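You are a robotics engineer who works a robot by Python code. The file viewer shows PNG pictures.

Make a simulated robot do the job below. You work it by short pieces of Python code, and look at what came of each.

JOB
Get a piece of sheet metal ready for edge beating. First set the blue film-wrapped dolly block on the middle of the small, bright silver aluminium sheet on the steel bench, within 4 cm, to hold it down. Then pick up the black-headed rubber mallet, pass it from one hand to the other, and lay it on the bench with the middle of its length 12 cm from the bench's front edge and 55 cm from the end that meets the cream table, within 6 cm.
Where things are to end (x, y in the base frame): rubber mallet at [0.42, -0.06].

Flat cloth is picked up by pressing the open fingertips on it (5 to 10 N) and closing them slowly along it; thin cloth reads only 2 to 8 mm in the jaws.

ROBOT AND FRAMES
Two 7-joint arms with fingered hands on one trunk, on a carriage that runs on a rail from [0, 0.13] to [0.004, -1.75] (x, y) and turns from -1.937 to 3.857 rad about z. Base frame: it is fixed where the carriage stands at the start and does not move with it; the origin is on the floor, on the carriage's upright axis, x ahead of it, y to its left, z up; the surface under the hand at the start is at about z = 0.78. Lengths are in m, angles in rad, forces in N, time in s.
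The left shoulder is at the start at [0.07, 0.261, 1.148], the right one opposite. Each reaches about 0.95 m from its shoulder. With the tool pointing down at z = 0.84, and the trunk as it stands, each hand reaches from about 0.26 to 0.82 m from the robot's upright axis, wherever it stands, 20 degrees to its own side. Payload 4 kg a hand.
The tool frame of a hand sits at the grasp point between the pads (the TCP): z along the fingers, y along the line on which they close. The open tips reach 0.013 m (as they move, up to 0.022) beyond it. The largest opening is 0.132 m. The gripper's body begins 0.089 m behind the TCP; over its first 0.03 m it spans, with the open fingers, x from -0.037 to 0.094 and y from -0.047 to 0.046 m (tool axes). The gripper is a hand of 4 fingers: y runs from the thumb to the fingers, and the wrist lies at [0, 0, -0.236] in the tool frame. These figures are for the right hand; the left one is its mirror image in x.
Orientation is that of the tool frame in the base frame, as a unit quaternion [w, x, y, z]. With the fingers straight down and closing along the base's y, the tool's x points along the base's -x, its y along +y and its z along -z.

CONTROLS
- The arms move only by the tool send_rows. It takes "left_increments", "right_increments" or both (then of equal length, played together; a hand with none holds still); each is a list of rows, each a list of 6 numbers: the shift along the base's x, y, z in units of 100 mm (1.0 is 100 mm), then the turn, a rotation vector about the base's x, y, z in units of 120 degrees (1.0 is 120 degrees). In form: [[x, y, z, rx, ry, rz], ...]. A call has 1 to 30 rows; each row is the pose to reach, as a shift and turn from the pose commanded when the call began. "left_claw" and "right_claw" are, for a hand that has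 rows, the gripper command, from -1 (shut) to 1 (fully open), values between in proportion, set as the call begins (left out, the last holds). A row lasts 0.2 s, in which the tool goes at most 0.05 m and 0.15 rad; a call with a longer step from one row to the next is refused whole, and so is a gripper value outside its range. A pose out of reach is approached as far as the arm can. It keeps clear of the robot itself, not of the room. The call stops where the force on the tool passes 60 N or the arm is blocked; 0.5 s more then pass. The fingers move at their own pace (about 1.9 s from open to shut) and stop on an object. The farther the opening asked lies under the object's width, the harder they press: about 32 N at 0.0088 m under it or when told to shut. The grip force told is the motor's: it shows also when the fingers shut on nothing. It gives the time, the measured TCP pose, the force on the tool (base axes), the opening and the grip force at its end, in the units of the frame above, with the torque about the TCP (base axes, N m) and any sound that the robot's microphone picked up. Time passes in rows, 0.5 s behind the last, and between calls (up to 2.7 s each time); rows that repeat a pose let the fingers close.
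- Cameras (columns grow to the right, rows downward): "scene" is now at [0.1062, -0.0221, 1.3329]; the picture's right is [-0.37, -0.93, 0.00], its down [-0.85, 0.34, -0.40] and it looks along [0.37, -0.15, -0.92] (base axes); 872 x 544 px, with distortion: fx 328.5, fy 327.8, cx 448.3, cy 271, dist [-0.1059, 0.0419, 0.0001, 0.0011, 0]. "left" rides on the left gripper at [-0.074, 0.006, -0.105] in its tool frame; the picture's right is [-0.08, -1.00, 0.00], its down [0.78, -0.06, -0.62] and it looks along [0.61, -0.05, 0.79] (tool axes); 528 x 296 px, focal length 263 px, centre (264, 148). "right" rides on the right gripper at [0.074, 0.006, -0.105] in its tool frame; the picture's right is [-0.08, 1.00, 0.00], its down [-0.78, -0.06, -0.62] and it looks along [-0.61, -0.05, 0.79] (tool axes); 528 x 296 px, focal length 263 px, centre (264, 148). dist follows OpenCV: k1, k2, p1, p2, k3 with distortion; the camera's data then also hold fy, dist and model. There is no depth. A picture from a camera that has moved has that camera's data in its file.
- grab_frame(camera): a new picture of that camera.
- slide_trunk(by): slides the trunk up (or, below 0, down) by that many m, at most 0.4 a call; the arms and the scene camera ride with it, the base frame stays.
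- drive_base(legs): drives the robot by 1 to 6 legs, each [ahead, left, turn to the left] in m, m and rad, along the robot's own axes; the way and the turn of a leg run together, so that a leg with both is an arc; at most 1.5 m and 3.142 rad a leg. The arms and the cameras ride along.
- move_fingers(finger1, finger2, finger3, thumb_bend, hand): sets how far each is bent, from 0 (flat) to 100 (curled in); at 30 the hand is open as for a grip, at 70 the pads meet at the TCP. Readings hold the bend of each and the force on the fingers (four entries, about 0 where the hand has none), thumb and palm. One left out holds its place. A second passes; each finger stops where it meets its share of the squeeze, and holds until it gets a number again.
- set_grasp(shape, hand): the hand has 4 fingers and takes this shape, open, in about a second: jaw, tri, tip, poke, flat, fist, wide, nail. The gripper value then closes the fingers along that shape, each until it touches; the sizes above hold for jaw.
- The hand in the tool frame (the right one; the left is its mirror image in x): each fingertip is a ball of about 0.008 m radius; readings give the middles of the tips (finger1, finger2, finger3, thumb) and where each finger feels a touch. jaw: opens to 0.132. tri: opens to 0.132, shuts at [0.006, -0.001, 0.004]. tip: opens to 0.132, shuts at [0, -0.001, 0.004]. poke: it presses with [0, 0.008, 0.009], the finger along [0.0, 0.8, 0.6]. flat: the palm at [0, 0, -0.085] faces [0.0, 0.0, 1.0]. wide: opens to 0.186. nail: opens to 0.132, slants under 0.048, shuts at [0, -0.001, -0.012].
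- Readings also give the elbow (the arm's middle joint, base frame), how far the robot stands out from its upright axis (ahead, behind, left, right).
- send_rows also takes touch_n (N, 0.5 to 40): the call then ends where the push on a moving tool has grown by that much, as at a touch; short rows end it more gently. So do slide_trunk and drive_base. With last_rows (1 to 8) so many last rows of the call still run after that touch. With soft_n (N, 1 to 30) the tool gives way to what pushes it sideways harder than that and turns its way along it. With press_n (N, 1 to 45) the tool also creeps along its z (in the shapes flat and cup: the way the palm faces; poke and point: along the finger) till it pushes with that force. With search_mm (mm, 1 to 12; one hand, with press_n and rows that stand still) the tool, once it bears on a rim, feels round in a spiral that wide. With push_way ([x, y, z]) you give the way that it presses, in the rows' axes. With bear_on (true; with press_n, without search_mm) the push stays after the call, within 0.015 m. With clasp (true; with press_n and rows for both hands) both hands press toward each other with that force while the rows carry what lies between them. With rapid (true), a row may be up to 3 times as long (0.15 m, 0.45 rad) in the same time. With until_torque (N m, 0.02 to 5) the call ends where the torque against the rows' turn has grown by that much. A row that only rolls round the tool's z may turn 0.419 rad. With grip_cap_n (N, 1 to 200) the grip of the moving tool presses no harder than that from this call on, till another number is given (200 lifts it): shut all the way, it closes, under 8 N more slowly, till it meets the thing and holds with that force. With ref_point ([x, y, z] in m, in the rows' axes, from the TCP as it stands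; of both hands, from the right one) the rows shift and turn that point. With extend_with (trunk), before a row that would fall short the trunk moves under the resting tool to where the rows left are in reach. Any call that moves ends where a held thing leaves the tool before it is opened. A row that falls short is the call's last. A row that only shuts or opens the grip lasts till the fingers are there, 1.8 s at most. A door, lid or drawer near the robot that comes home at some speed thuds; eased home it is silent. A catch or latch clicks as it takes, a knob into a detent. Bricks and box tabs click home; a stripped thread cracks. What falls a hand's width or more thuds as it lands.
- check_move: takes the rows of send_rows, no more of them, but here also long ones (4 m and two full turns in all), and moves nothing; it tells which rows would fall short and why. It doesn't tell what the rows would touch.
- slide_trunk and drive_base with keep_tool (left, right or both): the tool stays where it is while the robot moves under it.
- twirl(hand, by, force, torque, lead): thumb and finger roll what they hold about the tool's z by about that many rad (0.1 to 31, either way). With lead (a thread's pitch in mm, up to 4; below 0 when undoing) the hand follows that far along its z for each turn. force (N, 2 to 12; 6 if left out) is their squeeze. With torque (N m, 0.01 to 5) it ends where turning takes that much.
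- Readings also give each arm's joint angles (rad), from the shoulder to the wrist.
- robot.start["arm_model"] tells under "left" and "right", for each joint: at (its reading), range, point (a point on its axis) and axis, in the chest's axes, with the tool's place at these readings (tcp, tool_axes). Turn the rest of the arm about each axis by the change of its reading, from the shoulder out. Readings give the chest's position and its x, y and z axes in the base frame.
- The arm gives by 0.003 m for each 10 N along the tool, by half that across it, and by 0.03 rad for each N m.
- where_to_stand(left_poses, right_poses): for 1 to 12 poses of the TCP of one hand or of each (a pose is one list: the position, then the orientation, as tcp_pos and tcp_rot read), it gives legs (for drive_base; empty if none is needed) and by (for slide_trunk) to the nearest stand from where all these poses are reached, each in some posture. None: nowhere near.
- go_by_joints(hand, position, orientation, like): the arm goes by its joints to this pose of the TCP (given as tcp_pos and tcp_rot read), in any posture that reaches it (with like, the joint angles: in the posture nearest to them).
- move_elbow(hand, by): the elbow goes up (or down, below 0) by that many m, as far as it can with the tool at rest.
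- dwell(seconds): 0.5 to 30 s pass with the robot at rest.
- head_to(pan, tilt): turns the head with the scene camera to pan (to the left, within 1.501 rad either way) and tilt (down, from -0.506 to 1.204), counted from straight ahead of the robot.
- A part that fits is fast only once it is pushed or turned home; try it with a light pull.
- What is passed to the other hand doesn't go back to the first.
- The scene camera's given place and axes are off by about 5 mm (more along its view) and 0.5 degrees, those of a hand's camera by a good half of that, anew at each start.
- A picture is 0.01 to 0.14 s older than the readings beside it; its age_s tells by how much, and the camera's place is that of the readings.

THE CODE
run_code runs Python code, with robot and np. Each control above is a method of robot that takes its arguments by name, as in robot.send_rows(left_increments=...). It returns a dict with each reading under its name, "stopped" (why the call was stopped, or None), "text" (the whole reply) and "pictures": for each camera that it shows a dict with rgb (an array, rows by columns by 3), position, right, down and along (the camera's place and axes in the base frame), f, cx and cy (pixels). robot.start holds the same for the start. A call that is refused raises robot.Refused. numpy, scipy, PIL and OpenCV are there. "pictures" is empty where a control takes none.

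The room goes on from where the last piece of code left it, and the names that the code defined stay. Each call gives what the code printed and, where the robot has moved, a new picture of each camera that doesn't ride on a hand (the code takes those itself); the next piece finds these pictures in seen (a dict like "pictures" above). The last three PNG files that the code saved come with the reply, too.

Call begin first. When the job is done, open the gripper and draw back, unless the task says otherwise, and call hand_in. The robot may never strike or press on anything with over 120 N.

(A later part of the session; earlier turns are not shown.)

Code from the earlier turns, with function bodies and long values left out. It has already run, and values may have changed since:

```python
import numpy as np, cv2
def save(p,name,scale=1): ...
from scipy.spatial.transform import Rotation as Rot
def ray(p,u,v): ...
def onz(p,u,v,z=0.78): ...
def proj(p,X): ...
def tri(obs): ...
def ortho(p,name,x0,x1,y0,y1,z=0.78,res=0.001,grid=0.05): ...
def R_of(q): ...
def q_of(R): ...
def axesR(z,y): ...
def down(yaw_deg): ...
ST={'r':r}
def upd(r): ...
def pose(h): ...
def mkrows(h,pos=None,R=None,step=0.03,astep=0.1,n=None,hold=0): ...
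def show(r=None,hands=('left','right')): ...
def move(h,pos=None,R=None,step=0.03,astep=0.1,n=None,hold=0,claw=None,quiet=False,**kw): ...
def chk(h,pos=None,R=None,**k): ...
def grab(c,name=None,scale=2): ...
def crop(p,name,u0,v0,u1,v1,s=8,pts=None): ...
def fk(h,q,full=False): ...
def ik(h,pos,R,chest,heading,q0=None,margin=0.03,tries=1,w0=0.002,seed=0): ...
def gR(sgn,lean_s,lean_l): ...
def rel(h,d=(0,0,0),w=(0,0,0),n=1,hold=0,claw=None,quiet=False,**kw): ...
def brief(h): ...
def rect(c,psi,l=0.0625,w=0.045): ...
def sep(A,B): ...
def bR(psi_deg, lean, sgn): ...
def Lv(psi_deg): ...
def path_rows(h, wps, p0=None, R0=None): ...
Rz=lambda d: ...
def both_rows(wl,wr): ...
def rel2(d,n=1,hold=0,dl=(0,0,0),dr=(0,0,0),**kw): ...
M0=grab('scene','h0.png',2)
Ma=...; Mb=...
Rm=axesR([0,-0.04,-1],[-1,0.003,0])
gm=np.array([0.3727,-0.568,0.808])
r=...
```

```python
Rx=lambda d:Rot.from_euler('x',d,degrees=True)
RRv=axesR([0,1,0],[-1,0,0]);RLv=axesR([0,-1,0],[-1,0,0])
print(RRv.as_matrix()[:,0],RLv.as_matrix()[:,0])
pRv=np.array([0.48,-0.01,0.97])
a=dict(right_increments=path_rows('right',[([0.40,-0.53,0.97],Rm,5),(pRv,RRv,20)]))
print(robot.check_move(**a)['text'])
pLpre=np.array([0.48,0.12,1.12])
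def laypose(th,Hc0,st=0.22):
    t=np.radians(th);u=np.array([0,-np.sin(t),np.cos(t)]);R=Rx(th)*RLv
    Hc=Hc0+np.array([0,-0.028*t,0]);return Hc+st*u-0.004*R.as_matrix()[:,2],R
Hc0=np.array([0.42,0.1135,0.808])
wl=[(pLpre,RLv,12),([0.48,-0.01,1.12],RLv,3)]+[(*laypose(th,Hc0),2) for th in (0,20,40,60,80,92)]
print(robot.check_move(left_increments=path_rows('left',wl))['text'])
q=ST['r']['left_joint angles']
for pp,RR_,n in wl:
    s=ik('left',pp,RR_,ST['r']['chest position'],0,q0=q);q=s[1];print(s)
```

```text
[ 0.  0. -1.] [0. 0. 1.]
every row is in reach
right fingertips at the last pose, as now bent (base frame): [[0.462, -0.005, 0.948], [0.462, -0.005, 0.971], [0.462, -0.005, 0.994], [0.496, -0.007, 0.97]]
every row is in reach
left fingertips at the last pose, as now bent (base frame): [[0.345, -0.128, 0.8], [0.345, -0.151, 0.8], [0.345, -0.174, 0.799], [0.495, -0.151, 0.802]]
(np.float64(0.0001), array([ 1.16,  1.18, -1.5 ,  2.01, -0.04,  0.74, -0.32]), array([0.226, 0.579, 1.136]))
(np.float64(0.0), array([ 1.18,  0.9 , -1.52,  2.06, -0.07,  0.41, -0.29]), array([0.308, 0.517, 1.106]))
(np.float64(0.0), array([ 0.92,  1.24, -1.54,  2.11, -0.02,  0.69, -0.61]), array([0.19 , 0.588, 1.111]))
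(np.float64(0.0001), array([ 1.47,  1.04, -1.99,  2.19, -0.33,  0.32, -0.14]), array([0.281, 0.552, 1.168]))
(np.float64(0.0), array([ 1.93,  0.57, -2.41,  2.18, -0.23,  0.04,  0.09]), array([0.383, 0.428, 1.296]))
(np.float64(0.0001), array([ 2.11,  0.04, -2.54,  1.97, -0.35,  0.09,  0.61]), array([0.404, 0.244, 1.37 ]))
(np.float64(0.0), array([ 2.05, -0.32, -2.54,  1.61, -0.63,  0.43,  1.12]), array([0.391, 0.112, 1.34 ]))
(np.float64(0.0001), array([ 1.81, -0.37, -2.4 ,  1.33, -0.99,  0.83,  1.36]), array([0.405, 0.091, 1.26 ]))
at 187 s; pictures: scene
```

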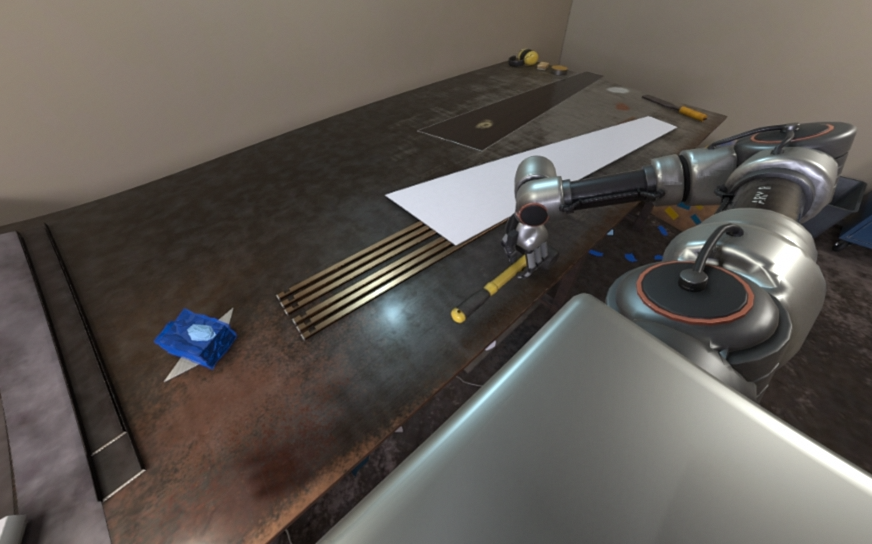

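```python
for by in (-0.15,-0.22):
    q=ST['r']['left_joint angles']
    print(by)
    for pp,RR_,n in wl:
        s=ik('left',pp,RR_,[0,by,1.2],0,q0=q);q=s[1];print(s)
rel('right',[0.03,0.02,0.12],n=8)
r=upd(robot.head_to(pan=-0.2,tilt=0.7))
pRv=np.array([0.48,-0.15,0.97])
a=dict(right_increments=path_rows('right',[(pRv,RRv,24),(pRv,RRv,2)]))
t=robot.check_move(**a)['text'];print(t)
if 'every row' in t:
    r=upd(robot.send_rows(**a));brief('right');show(r,('right',))
Mf=grab('right','v1.png')
```

```text
-0.15
(np.float64(0.0), array([ 1.4 ,  1.38, -1.77,  1.84,  0.04,  1.12, -0.39]), array([0.167, 0.471, 1.177]))
(np.float64(0.0), array([ 1.36,  1.21, -1.74,  2.04,  0.09,  0.75, -0.43]), array([0.227, 0.448, 1.161]))
(np.float64(0.0), array([ 1.21,  1.45, -1.86,  1.93,  0.04,  1.1 , -0.66]), array([0.137, 0.477, 1.166]))
(np.float64(0.0), array([ 1.41,  1.36, -1.89,  2.09, -0.37,  0.72, -0.21]), array([0.173, 0.469, 1.173]))
(np.float64(0.0001), array([ 1.8 ,  1.05, -2.21,  2.13, -0.83,  0.49,  0.41]), array([0.276, 0.422, 1.229]))
(np.float64(0.0001), array([ 2.08,  0.47, -2.54,  2.07, -0.94,  0.28,  0.87]), array([0.38 , 0.264, 1.343]))
(np.float64(0.0), array([ 2.04,  0.03, -2.54,  1.86, -1.08,  0.43,  1.29]), array([0.414, 0.104, 1.345]))
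(np.float64(0.0), array([ 1.94, -0.15, -2.54,  1.69, -1.09,  0.62,  1.39]), array([0.42 , 0.037, 1.309]))
-0.22
(np.float64(0.0), array([ 1.44,  1.43, -1.81,  1.68,  0.03,  1.33, -0.38]), array([0.151, 0.406, 1.182]))
(np.float64(0.0), array([ 1.41,  1.32, -1.79,  1.95,  0.07,  0.95, -0.41]), array([0.191, 0.394, 1.174]))
(np.float64(0.0), array([ 1.27,  1.5 , -1.91,  1.77,  0.02,  1.3 , -0.65]), array([0.12 , 0.411, 1.174]))
(np.float64(0.0), array([ 1.39,  1.47, -1.86,  1.99, -0.35,  0.93, -0.27]), array([0.133, 0.409, 1.179]))
(np.float64(0.0), array([ 1.6 ,  1.27, -1.96,  2.08, -0.87,  0.73,  0.33]), array([0.209, 0.388, 1.192]))
(np.float64(0.0001), array([ 1.76,  0.89, -2.09,  2.07, -1.34,  0.72,  0.98]), array([0.324, 0.313, 1.234]))
(np.float64(0.0), array([ 1.76,  0.47, -2.16,  1.94, -1.55,  0.87,  1.4 ]), array([0.411, 0.188, 1.248]))
(np.float64(0.0), array([ 1.71,  0.26, -2.21,  1.81, -1.57,  0.99,  1.51]), array([0.436, 0.111, 1.233]))
right t 188.8 stop None pos [0.4057, -0.5495, 0.9582] F [-0.5, -0.5, -4.3] M [0.11, 0.01, 0.0] w 0.0184 ff [10.3, 11.3, 10.7, 0.0, 32.1, 0.0] touch [[0.0226, 0.0117, 0.0044], [-0.0004, 0.0125, 0.0055], [-0.0235, 0.012, 0.0058], [0.0006, -0.01, 0.0027]]
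every row is in reach
right fingertips at the last pose, as now bent (base frame): [[0.462, -0.144, 0.946], [0.462, -0.144, 0.969], [0.462, -0.144, 0.992], [0.497, -0.146, 0.969]]
right t 195.7 stop None pos [0.4794, -0.1487, 0.9696] F [0.15, -0.14, -4.48] M [-0.06, 0.0, 0.02] w 0.0189 ff [11.2, 10.8, 10.3, 0.1, 32.4, 0.1] touch [[0.0232, 0.0121, 0.0053], [-0.0004, 0.0126, 0.0047], [-0.0232, 0.0125, 0.0061], [-0.0002, -0.0112, 0.0027]]
t 195.7 stopped None base [-0.0007, -0.0148, -0.006] chest [-0.0001, -0.015, 1.202]
  right pos [0.4794, -0.1487, 0.9696] rot [0.499, -0.498, 0.505, 0.498] F [0.5, 0.2, -4.7] M [-0.06, 0.0, 0.02] w 0.0189 gf 32.0
     ff [11.2, 10.8, 10.3, 0.1, 32.4, 0.1] bend [65.0, 65.0, 65.0, 65.0] q [0.517, 0.979, -0.703, 1.95, 2.545, -0.874, -3.005] elb [0.1956, -0.577, 1.0179]
  >> right_touch: [[0.0232, 0.0121, 0.0053], [-0.0004, 0.0126, 0.0047], [-0.0232, 0.0125, 0.0061], [-0.0002, -0.0112, 0.0027]]
at 196 s; pictures: scene, v1.png
```

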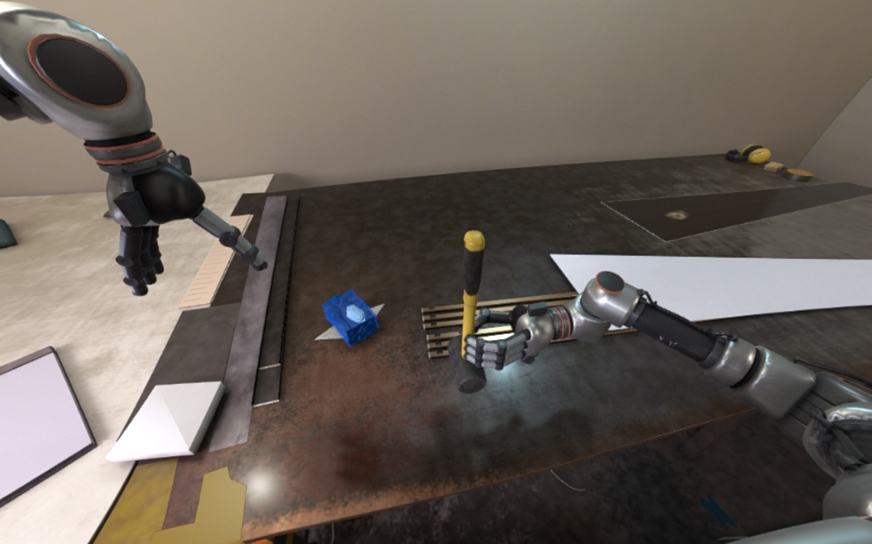

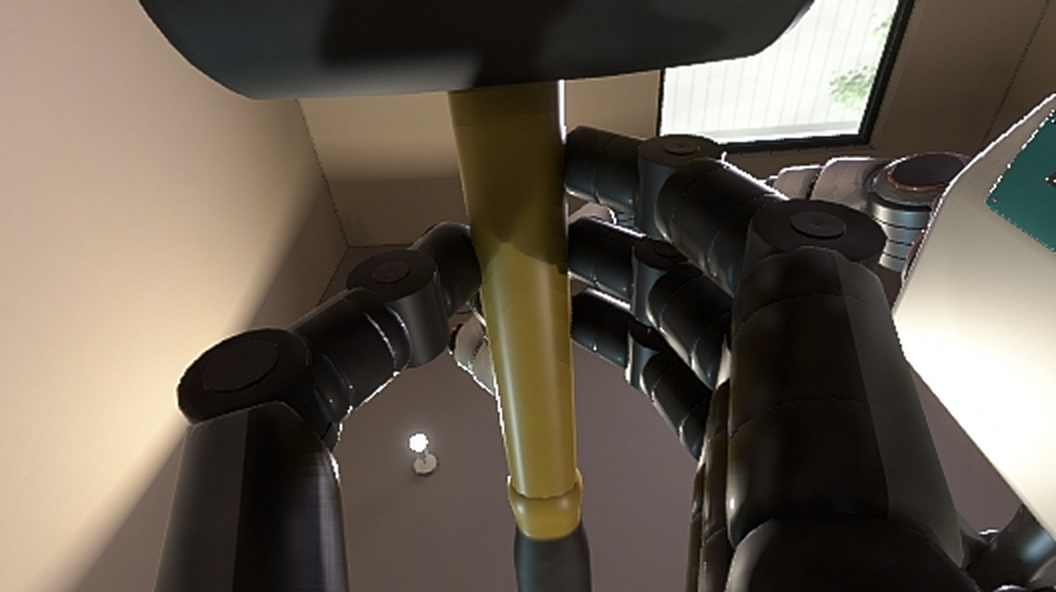

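```python
pLpre=np.array([0.48,-0.04,1.12])
a=dict(left_increments=path_rows('left',[([0.50,0.08,1.13],RLv,20),(pLpre,RLv,5),(pLpre,RLv,2)]))
t=robot.check_move(**a)['text'];print(t)
if 'every row' in t:
    r=upd(robot.send_rows(**a,left_claw=0.3));show()
La=grab('left','v1.png');Sa=grab('scene')
crop(Sa,'c0.png',380,200,560,410,5)
```

```text
every row is in reach
left fingertips at the last pose, as now bent (base frame): [[0.405, -0.047, 1.098], [0.405, -0.045, 1.121], [0.405, -0.045, 1.144], [0.555, -0.043, 1.121]]
t 201.2 stopped None base [-0.0007, -0.0147, -0.006] chest [-0.0005, -0.015, 1.1994]
  left pos [0.4793, -0.041, 1.1212] rot [0.5, 0.5, -0.5, 0.501] F [0.4, 0.0, -0.6] M [0.01, 0.0, 0.01] w 0.0845 gf 0.1
     ff [0.0, 0.0, 0.0, 0.1, 0.0, 0.0] bend [44.0, 44.0, 44.0, 45.0] q [1.089, 0.805, -1.393, 2.012, -0.323, 0.382, -0.052] elb [0.3267, 0.4919, 1.0756]
  right pos [0.4794, -0.1483, 0.9698] rot [0.499, -0.499, 0.505, 0.497] F [-0.4, 0.2, -5.5] M [-0.02, -0.01, -0.01] w 0.0187 gf 32.1
     ff [11.2, 10.9, 10.4, 0.1, 32.3, 0.0] bend [65.0, 65.0, 65.0, 65.0] q [0.513, 0.979, -0.693, 1.957, 2.538, -0.874, -2.991] elb [0.2004, -0.5761, 1.0151]
  >> right_touch: [[0.0227, 0.0118, 0.0046], [-0.0003, 0.0122, 0.0039], [-0.0234, 0.0117, 0.0053], [0.0, -0.0105, 0.0026]]
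at 201 s; pictures: scene, v1.png, c0.png
```

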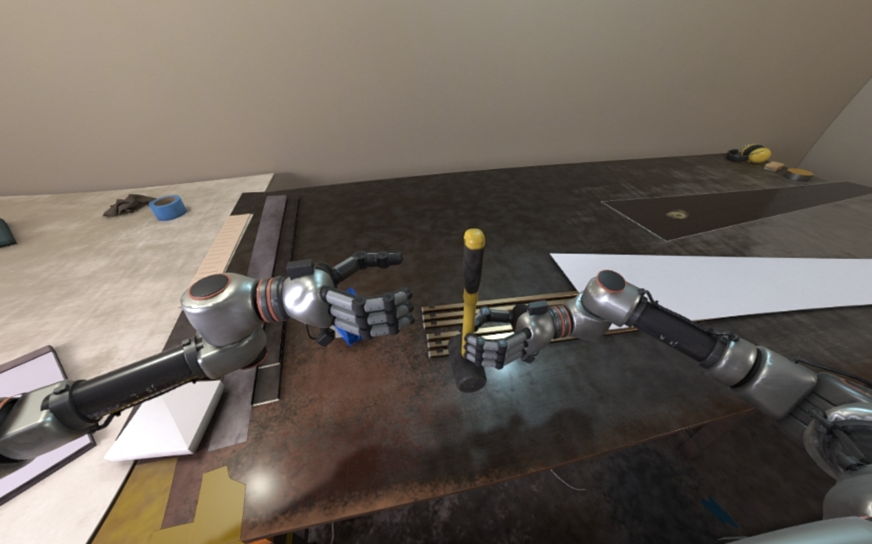

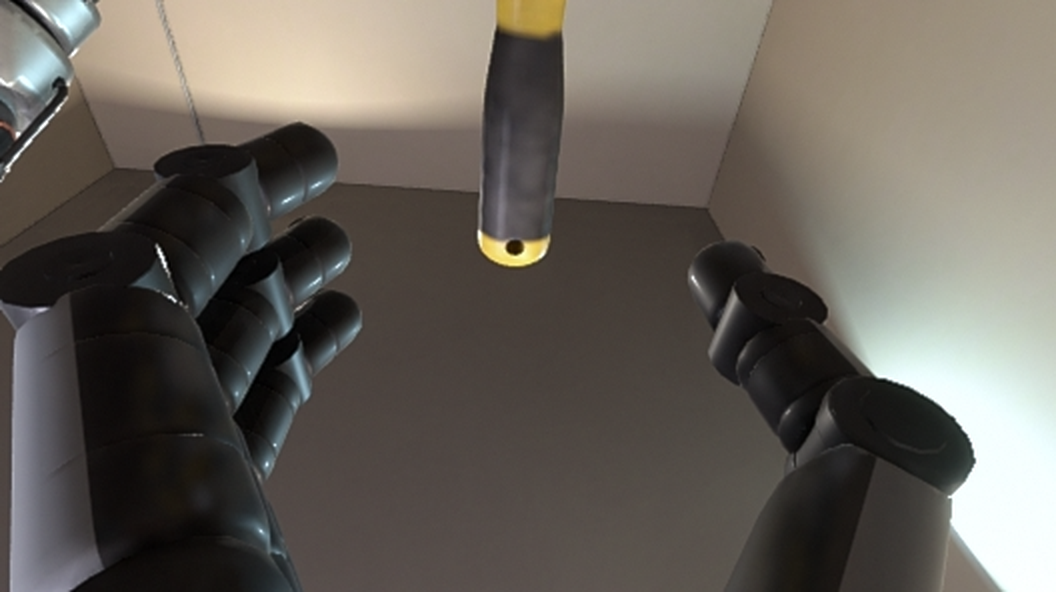

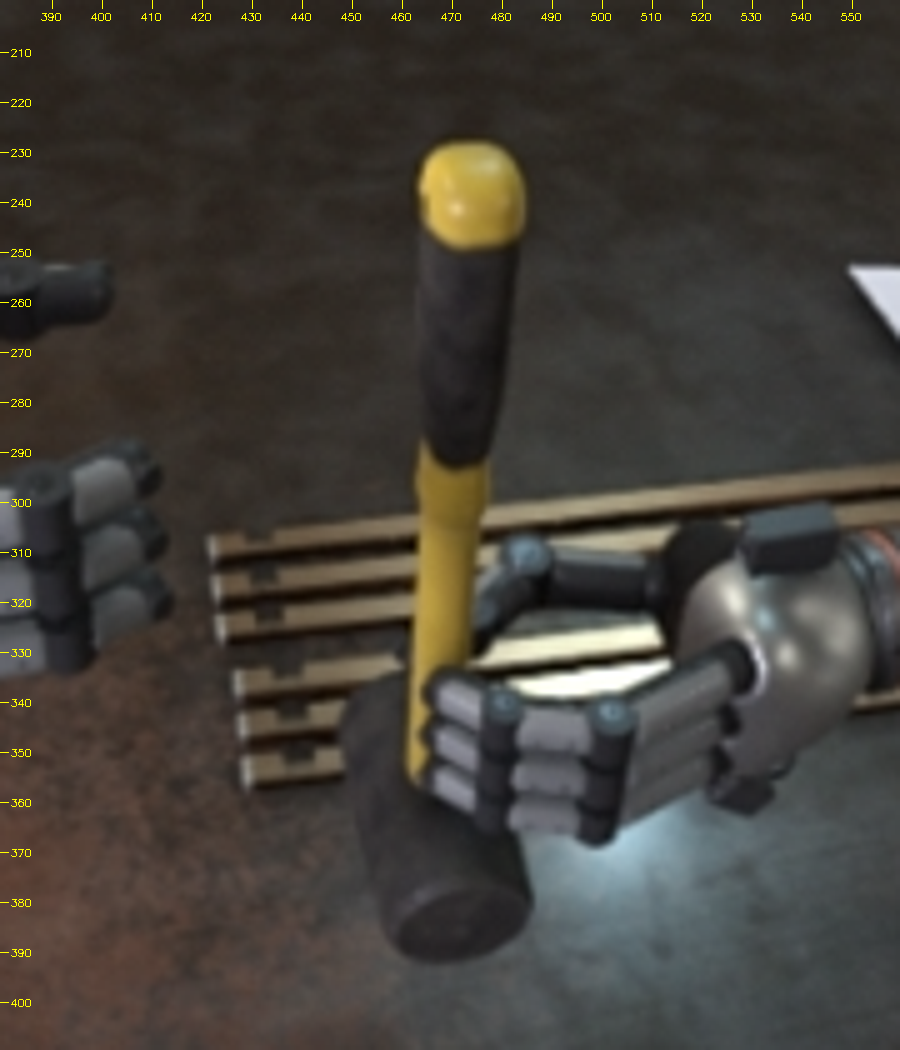

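```python
def tips(h):
    p0,R0=pose(h);return np.array([p0+R0.apply(t) for t in ST['r'][h+'_fingertips']])
print(proj(Sa,tips('left')).round(1),proj(Sa,tips('right')).round(1))
def plane(p,a,b):
    o,d1=ray(p,*a);_,d2=ray(p,*b);n=np.cross(d1,d2);n/=np.linalg.norm(n);return n,n@o
n1,c1=plane(Sa,(474,240),(468.5,320));n2,c2=plane(La,(531/2,20/2),(514/2,235/2))
for z in (0.97,1.05,1.08,1.12,1.16):
    xy=np.linalg.solve([n1[:2],n2[:2]],[c1-n1[2]*z,c2-n2[2]*z]);print(z,xy.round(4))
crop(Sa,'c0.png',380,230,520,380,7,pts=np.r_[proj(Sa,tips('left')),proj(Sa,tips('right'))])
for uv in [(529,38),(514,236),(514,247)]:
    o,d=ray(La,uv[0]/2,uv[1]/2);t=(-0.131-o[1])/d[1];print(uv,(o+t*d).round(4))
```

```text
[[411.3 315.3]
 [409.1 303.2]
 [408.1 290.2]
 [400.1 254.7]] [[471.4 351.3]
 [471.8 342.7]
 [472.4 334.9]
 [468.2 327.8]]
0.97 [ 0.4782 -0.1396]
1.05 [ 0.4777 -0.1399]
1.08 [ 0.4774 -0.14  ]
1.12 [ 0.4772 -0.1401]
1.16 [ 0.4769 -0.1403]
(529, 38) [ 0.477  -0.131   1.0897]
(514, 236) [ 0.4766 -0.131   1.1692]
(514, 247) [ 0.477  -0.131   1.1749]
at 201 s; pictures: c0.png
```

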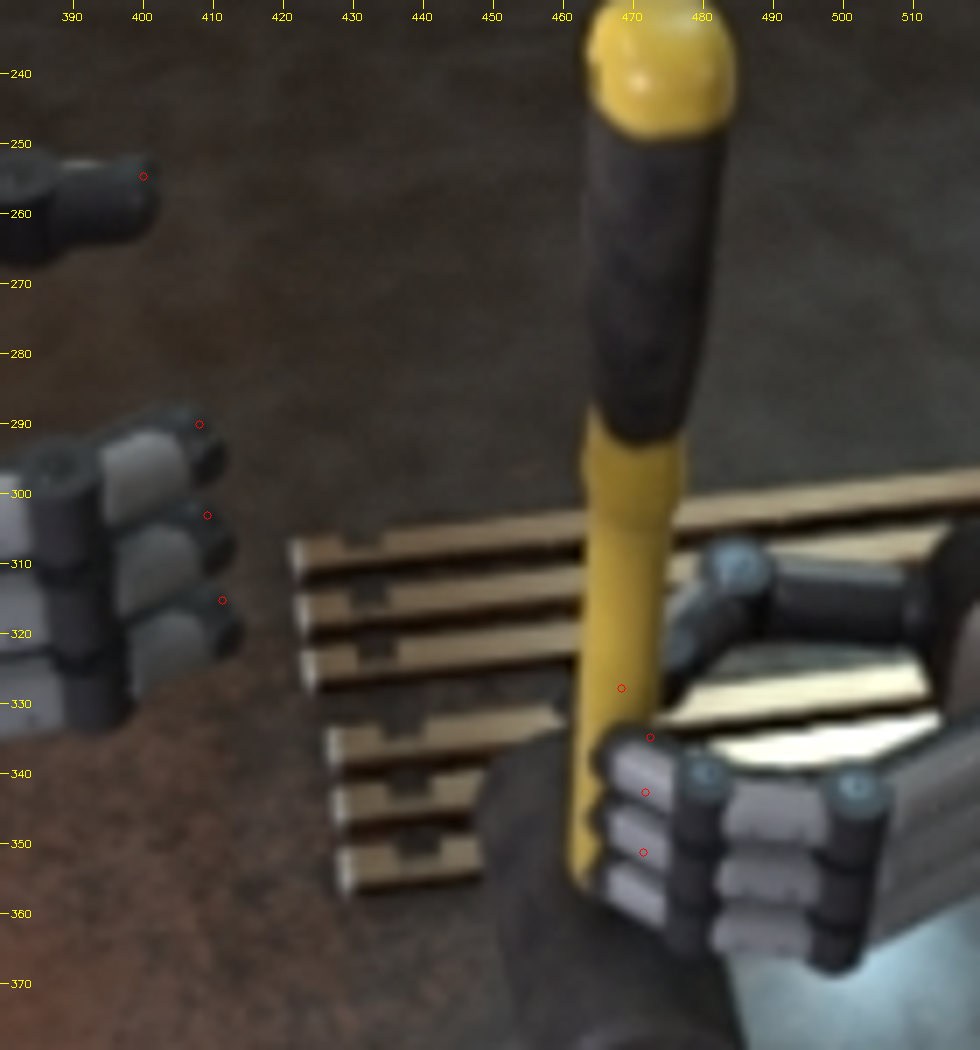

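```python
gL=np.array([0.478,-0.1415,1.133])
move('left',gL+[0,0.04,0],RLv,step=0.015,hold=1)
r=move('left',gL,RLv,step=0.008,touch_n=3)
e=gL-pose('left')[0];print('err',e)
Sb=grab('scene');crop(Sb,'c0.png',410,210,550,380,6,pts=proj(Sb,tips('left')))
Lb=grab('left','v1.png')
```

```text
t 202.8 stopped None base [-0.0007, -0.0147, -0.006] chest [-0.0005, -0.0151, 1.1994]
  left pos [0.4761, -0.101, 1.1326] rot [0.499, 0.5, -0.499, 0.502] F [-0.5, -0.7, 0.6] M [0.01, 0.0, -0.06] w 0.0845 gf 0.1
     ff [0.0, 0.0, 0.0, 0.0, 0.1, 0.0] bend [44.0, 44.0, 44.0, 45.0] q [1.162, 0.658, -1.452, 1.979, -0.353, 0.26, 0.003] elb [0.3607, 0.445, 1.0764]
  >> right_touch: [[0.023, 0.0104, 0.004], [0.0, 0.012, 0.0049], [-0.0227, 0.0118, 0.0053], [-0.0003, -0.0112, 0.0022]]
t 204.8 stopped None base [-0.0007, -0.0147, -0.006] chest [-0.0004, -0.0155, 1.1994]
  left pos [0.4804, -0.1417, 1.1324] rot [0.502, 0.502, -0.498, 0.498] F [-0.4, 0.2, 0.2] M [-0.01, -0.01, 0.02] w 0.0845 gf 0.1
     ff [0.1, 0.1, 0.1, 0.0, 0.0, 0.0] bend [44.0, 44.0, 44.0, 45.0] q [1.192, 0.552, -1.485, 1.927, -0.356, 0.204, 0.021] elb [0.3848, 0.4125, 1.0776]
  >> right_touch: [[0.0232, 0.011, 0.0036], [-0.0003, 0.0118, 0.0051], [-0.0228, 0.0121, 0.0055], [0.0003, -0.0108, 0.0036]]
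err [-0.0024  0.0002  0.0006]
at 205 s; pictures: scene, c0.png, v1.png
```

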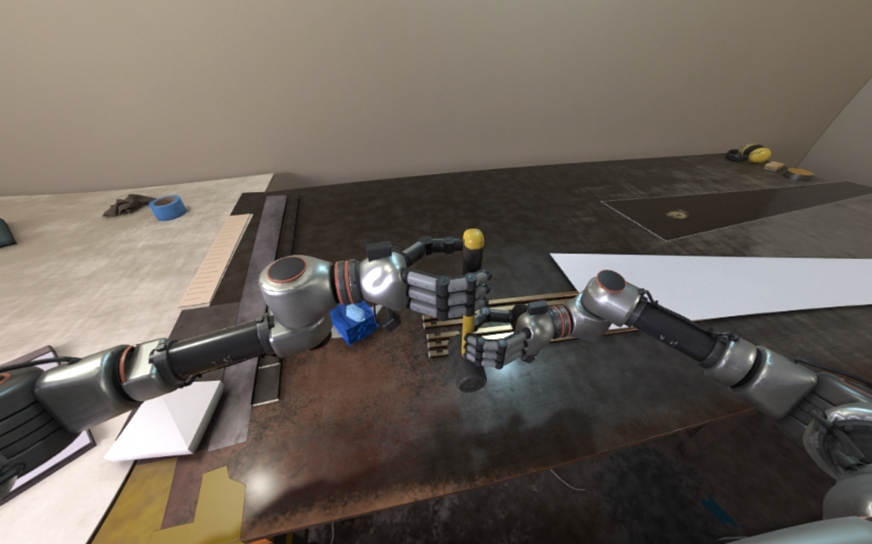

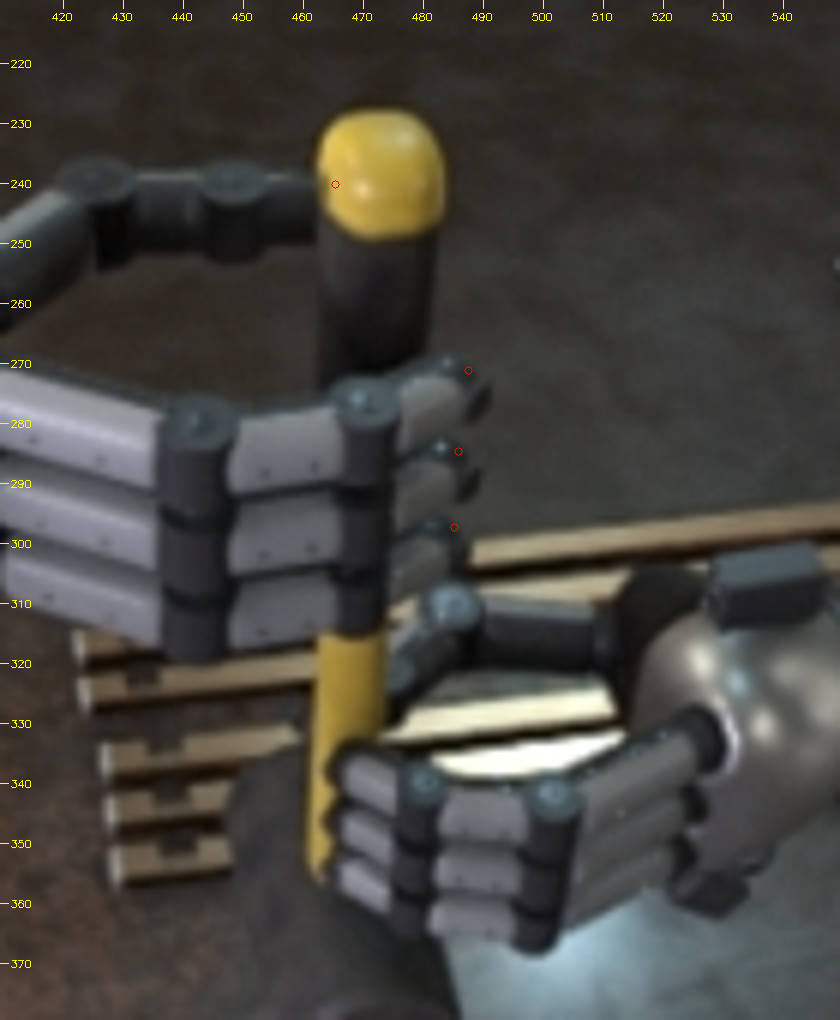

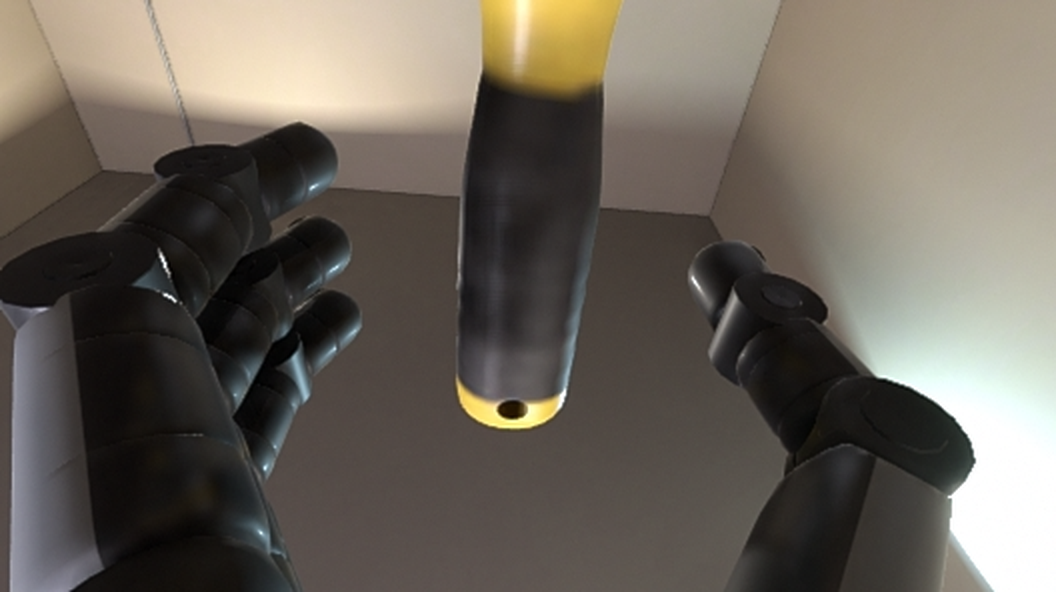

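```python
X,e=tri([(La,514/2,247/2),(Lb,512/2,409/2)]);print('hole',X,e)
X2,e=tri([(La,529/2,38/2),(Lb,545/2,97/2)]);print('collar edge',X2,e)
n2,c2=plane(Lb,(545/2,97/2),(512/2,409/2));print('x at grip',(c2-n2[1]*-0.1445-n2[2]*1.133)/n2[0])
rel('left',[-0.0015,0,0],n=1,hold=7,claw=-1);brief('right')
print(ST['r']['left_fingertips'])
Lc=grab('left','v1.png')
```

```text
hole [ 0.47780242 -0.13553123  1.17776798] [array([ 0.8, -0. ]), array([-1.3,  0. ])]
collar edge [ 0.47809328 -0.13862416  1.09091491] [array([ 1.4, -0.5]), array([-2.6,  0.9])]
x at grip 0.4792575814827262
left t 206.8 stop None pos [0.4786, -0.1405, 1.1326] F [0.09, 0.02, 0.06] M [0.03, 0.02, -0.05] w 0.0416 ff [0.0, 0.0, 0.0, 0.0, 0.1, 0.0] touch None
right t 206.8 stop None pos [0.4796, -0.1484, 0.9698] F [0.13, -0.01, -4.44] M [-0.02, 0.0, 0.01] w 0.0185 ff [11.1, 10.7, 9.9, 0.0, 31.9, 0.0] touch [[0.0232, 0.0121, 0.0041], [-0.0003, 0.012, 0.0046], [-0.0232, 0.0117, 0.0053], [0.0, -0.0113, 0.0029]]
[[-0.0233, 0.0259, 0.0045], [0.0003, 0.0263, 0.0054], [0.0227, 0.0263, 0.0053], [-0.0004, -0.033, 0.0028]]
at 207 s; pictures: scene, v1.png
```

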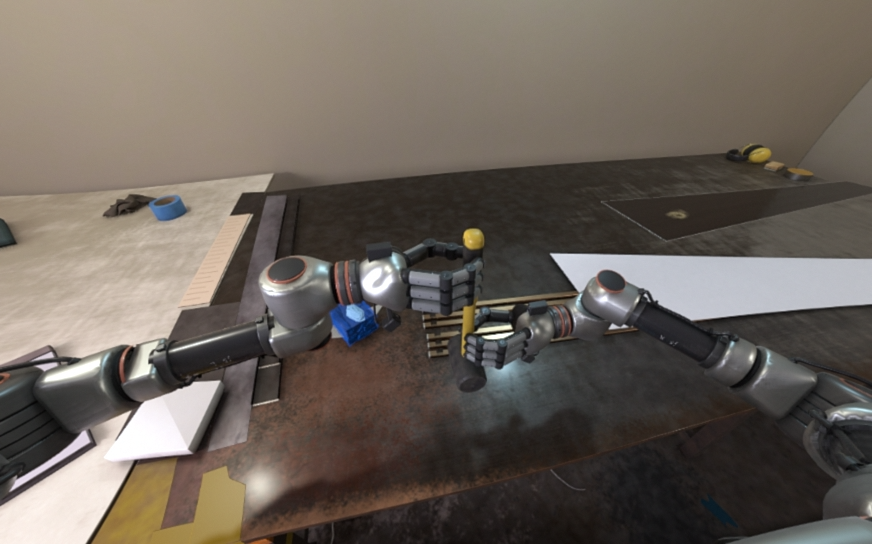

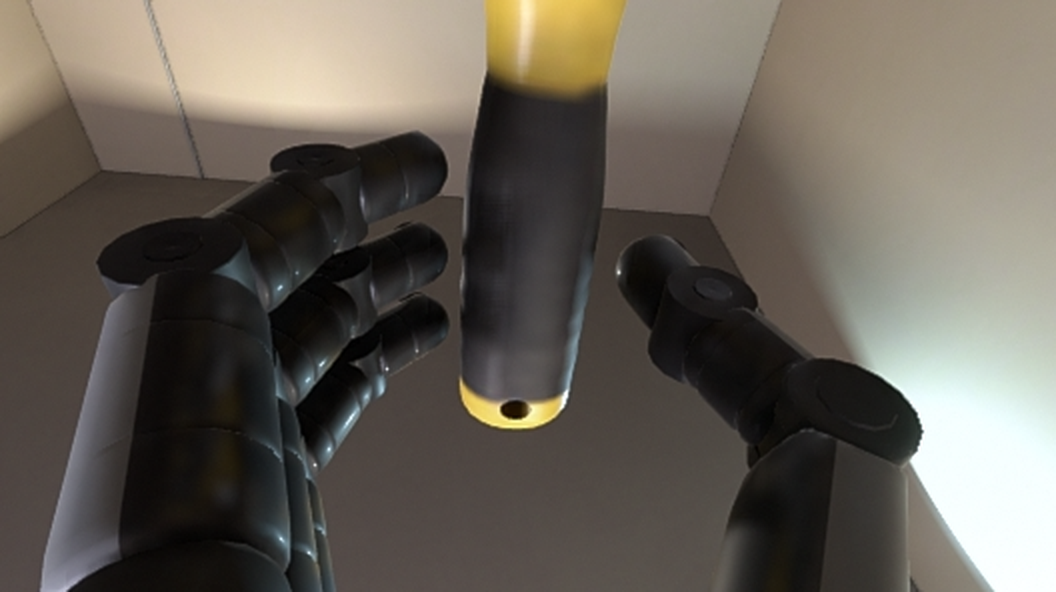

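```python
rel('left',[0,-0.0015,0],n=1,hold=6);brief('right')
print(ST['r']['left_fingertips'])
Lc=grab('left','v1.png')
Sb=grab('scene');crop(Sb,'c0.png',410,210,550,380,6,pts=proj(Sb,tips('left')))
```

```text
left t 208.8 stop None pos [0.478, -0.1427, 1.1318] F [-0.05, -0.03, 0.12] M [-0.02, 0.02, -0.03] w 0.0286 ff [9.4, 9.9, 9.8, 0.0, 29.1, 0.0] touch [[-0.0222, 0.0131, 0.0048], [0.0003, 0.0125, 0.0047], [0.0229, 0.0145, 0.0051], [0.0003, -0.0198, 0.0029]]
right t 208.8 stop None pos [0.4796, -0.1484, 0.9698] F [0.05, -0.11, -4.75] M [0.02, 0.03, 0.0] w 0.0185 ff [11.7, 10.2, 10.2, 0.0, 32.6, 0.1] touch [[0.0221, 0.0122, 0.0045], [-0.0001, 0.0122, 0.0047], [-0.0229, 0.0124, 0.0045], [-0.0002, -0.011, 0.0026]]
[[-0.0224, 0.0178, 0.005], [-0.0006, 0.0179, 0.0046], [0.0226, 0.0197, 0.0048], [0.0009, -0.0261, 0.0033]]
at 209 s; pictures: scene, v1.png, c0.png
```

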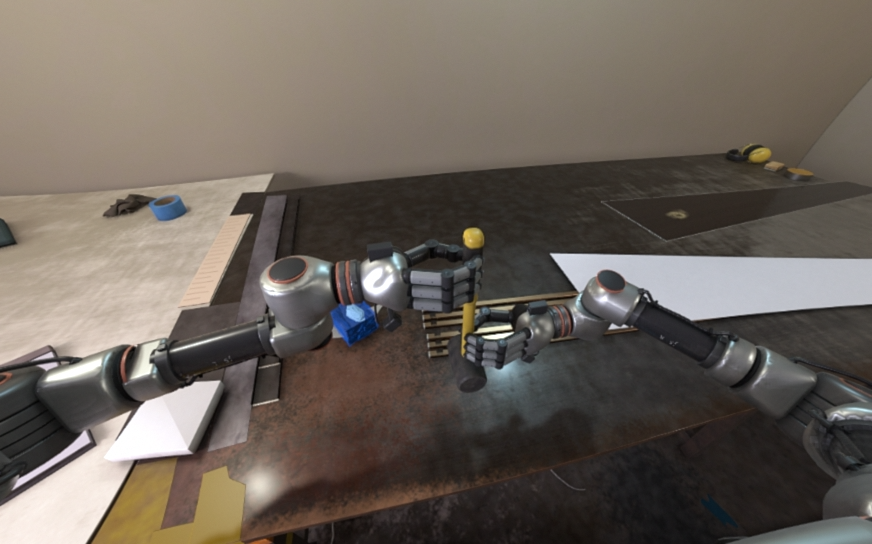

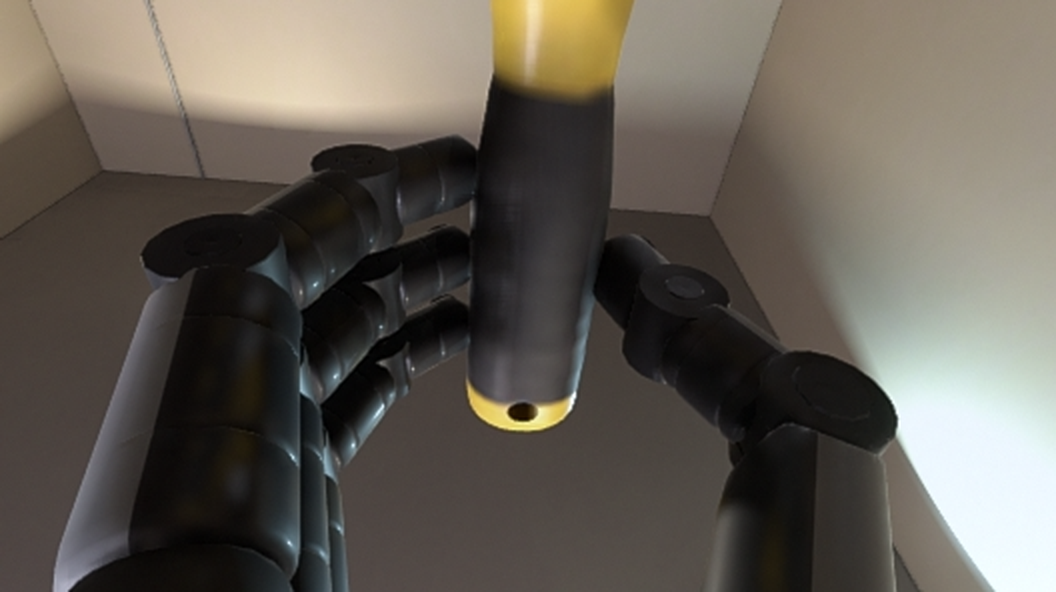

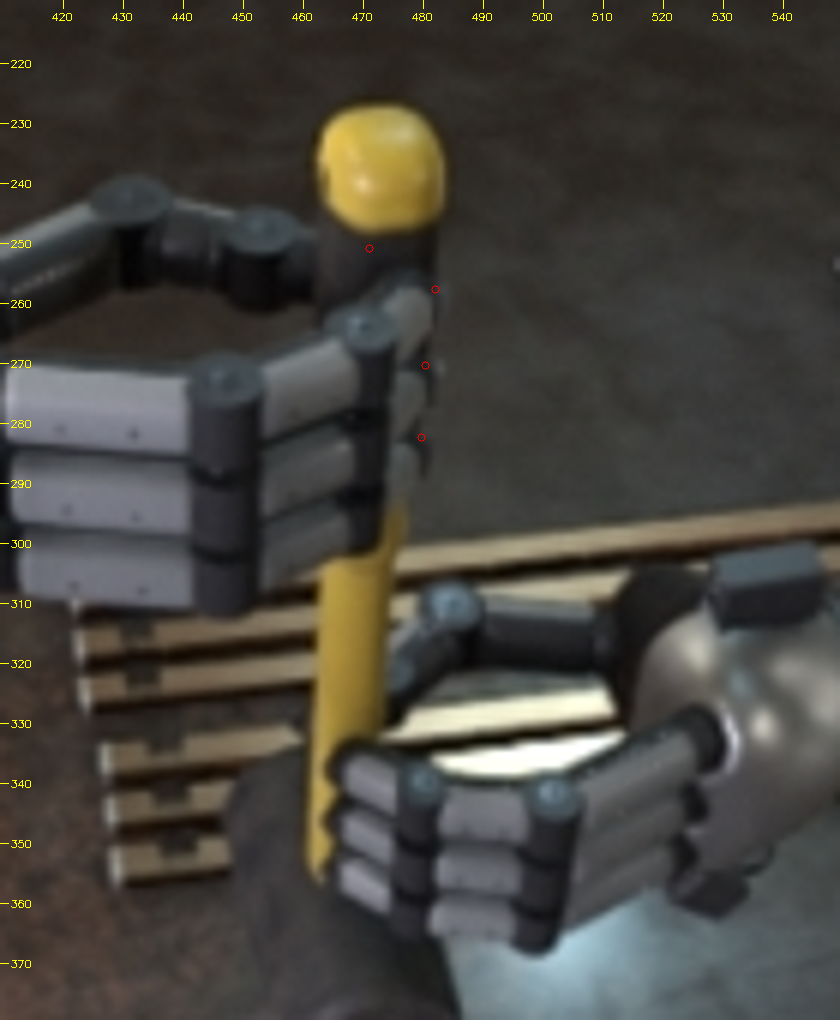

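```python
rel('right',n=6,claw=0.1);brief('left')
t=robot.check_move(right_increments=mkrows('right',pose('right')[0]+[0,-0.12,0.015],step=0.02))['text'];print(t)
if ST['r']['left_mean force'][2]<-3.5 and 'every row' in t:
    rel('right',[0,-0.12,0.015],n=8,hold=2);brief('left')
Ld=grab('left','v1.png')
```

```text
right t 211.3 stop None pos [0.4793, -0.1483, 0.9697] F [0.05, -0.01, -0.89] M [0.0, 0.01, 0.02] w 0.0713 ff [0.0, 0.1, 0.1, 0.2, 0.1, 0.0] touch None
left t 211.3 stop None pos [0.4784, -0.1429, 1.1325] F [-0.05, 0.3, 0.03] M [0.0, 0.0, 0.01] w 0.0286 ff [9.6, 9.8, 9.7, 0.1, 29.3, 0.0] touch [[-0.0216, 0.013, 0.0045], [-0.0001, 0.0128, 0.0053], [0.0237, 0.0138, 0.0046], [0.0, -0.0187, 0.0023]]
every row is in reach
right fingertips at the last pose, as now bent (base frame): [[0.436, -0.264, 0.962], [0.436, -0.264, 0.985], [0.436, -0.264, 1.008], [0.525, -0.265, 0.984]]
at 211 s; pictures: scene, v1.png
```

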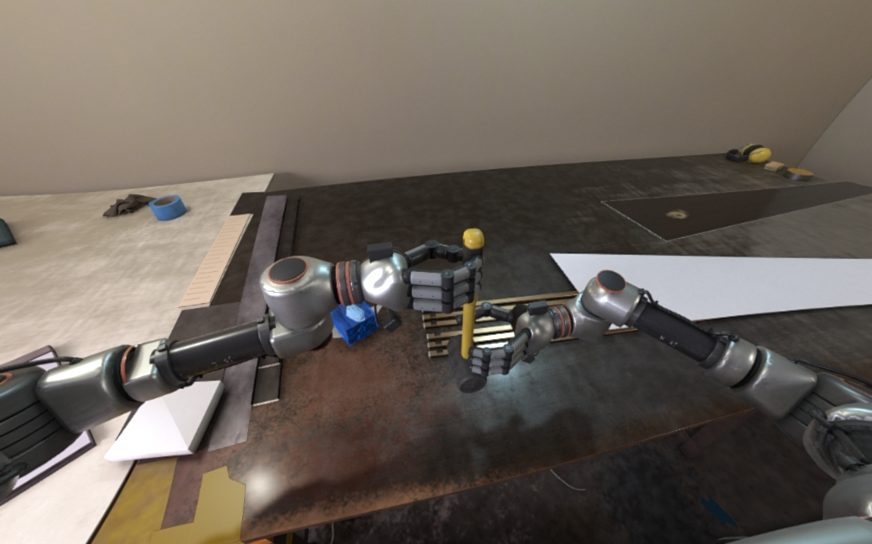

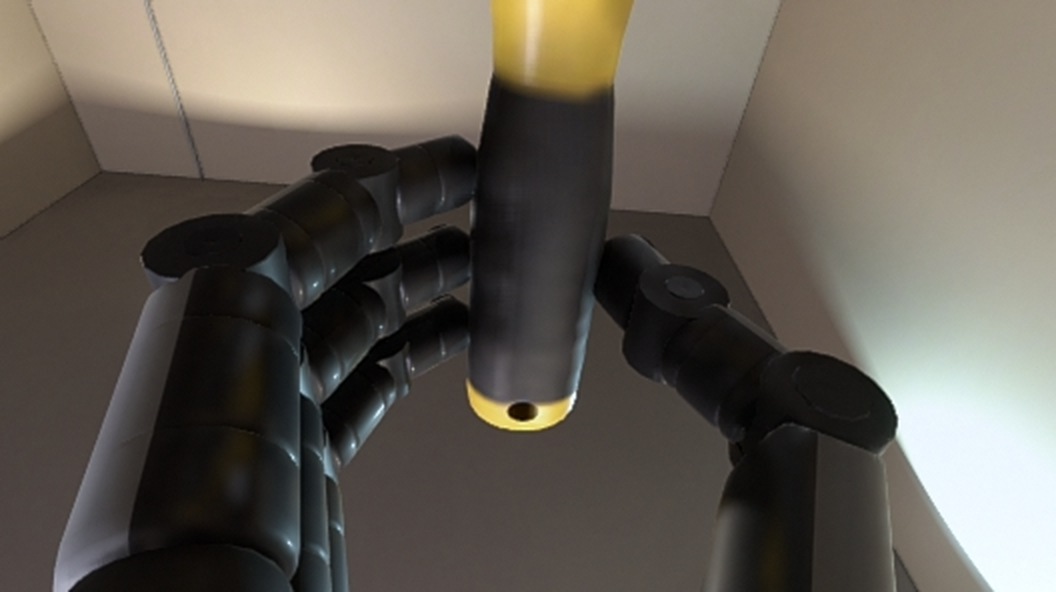

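```python
print(ST['r']['left_ft_force'],ST['r']['right_ft_force'])
r=upd(robot.dwell(seconds=0.6));brief('left');brief('right');print(r['left_ft_force'])
if r['left_mean force'][2]<-3.5:
    rel('right',[0,-0.12,0.015],n=8,hold=2);print(ST['r']['left_ft_force'])
Ld=grab('left','v1.png')
```

```text
[-0.7, -0.6, 0.1] [0.1, 0.6, 0.0]
left t 211.9 stop None pos [0.4784, -0.1428, 1.1325] F [-0.46, 0.31, 0.31] M [0.03, 0.01, -0.02] w 0.0286 ff [9.6, 9.8, 9.8, 0.1, 29.4, 0.1] touch [[-0.0227, 0.0126, 0.0059], [0.0007, 0.0129, 0.0047], [0.0227, 0.0138, 0.0046], [0.0006, -0.0185, 0.0034]]
right t 211.9 stop None pos [0.4793, -0.1483, 0.9697] F [0.0, 0.36, 0.12] M [0.02, -0.02, 0.0] w 0.0713 ff [0.0, 0.0, 0.1, 0.0, 0.2, 0.1] touch None
[-1.1, 0.3, -0.3]
at 212 s; pictures: scene, v1.png
```

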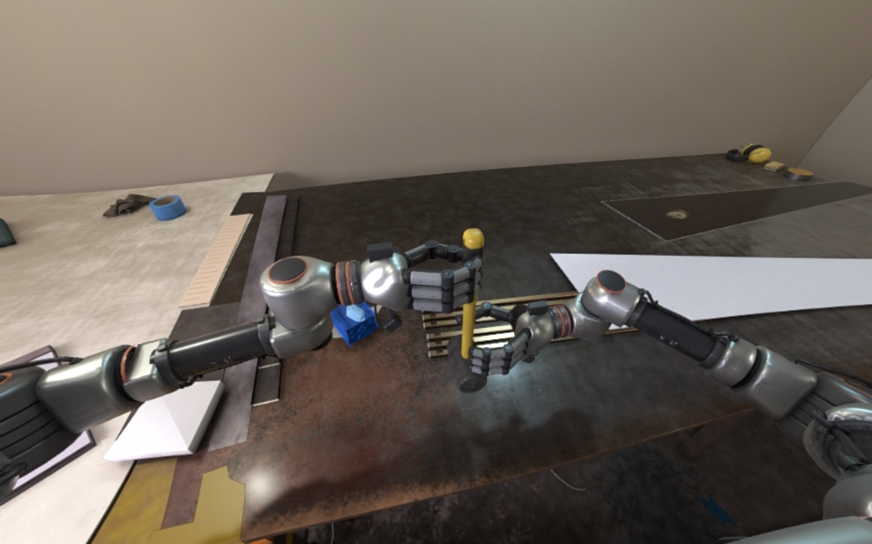

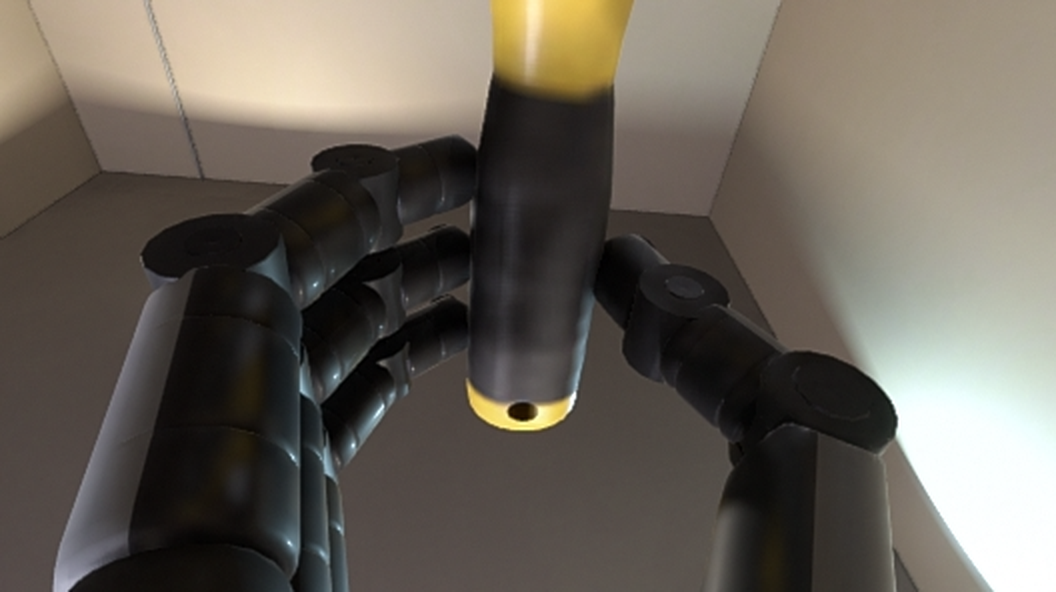

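```python
rel('right',[0,-0.03,0.004],n=4,hold=2);print(ST['r']['left_ft_force'],ST['r']['left_finger forces'])
Sb=grab('scene');crop(Sb,'c0.png',410,210,560,410,5)
Ld=grab('left','v1.png')
```

```text
right t 213.2 stop None pos [0.4795, -0.1797, 0.9732] F [0.09, -0.11, 0.18] M [-0.02, 0.0, 0.01] w 0.0713 ff [0.1, 0.0, 0.0, 0.1, 0.0, 0.0] touch None
[0.8, 0.1, -0.8] [9.6, 9.9, 9.7, 0.1, 29.2, 0.0]
at 213 s; pictures: scene, c0.png, v1.png
```

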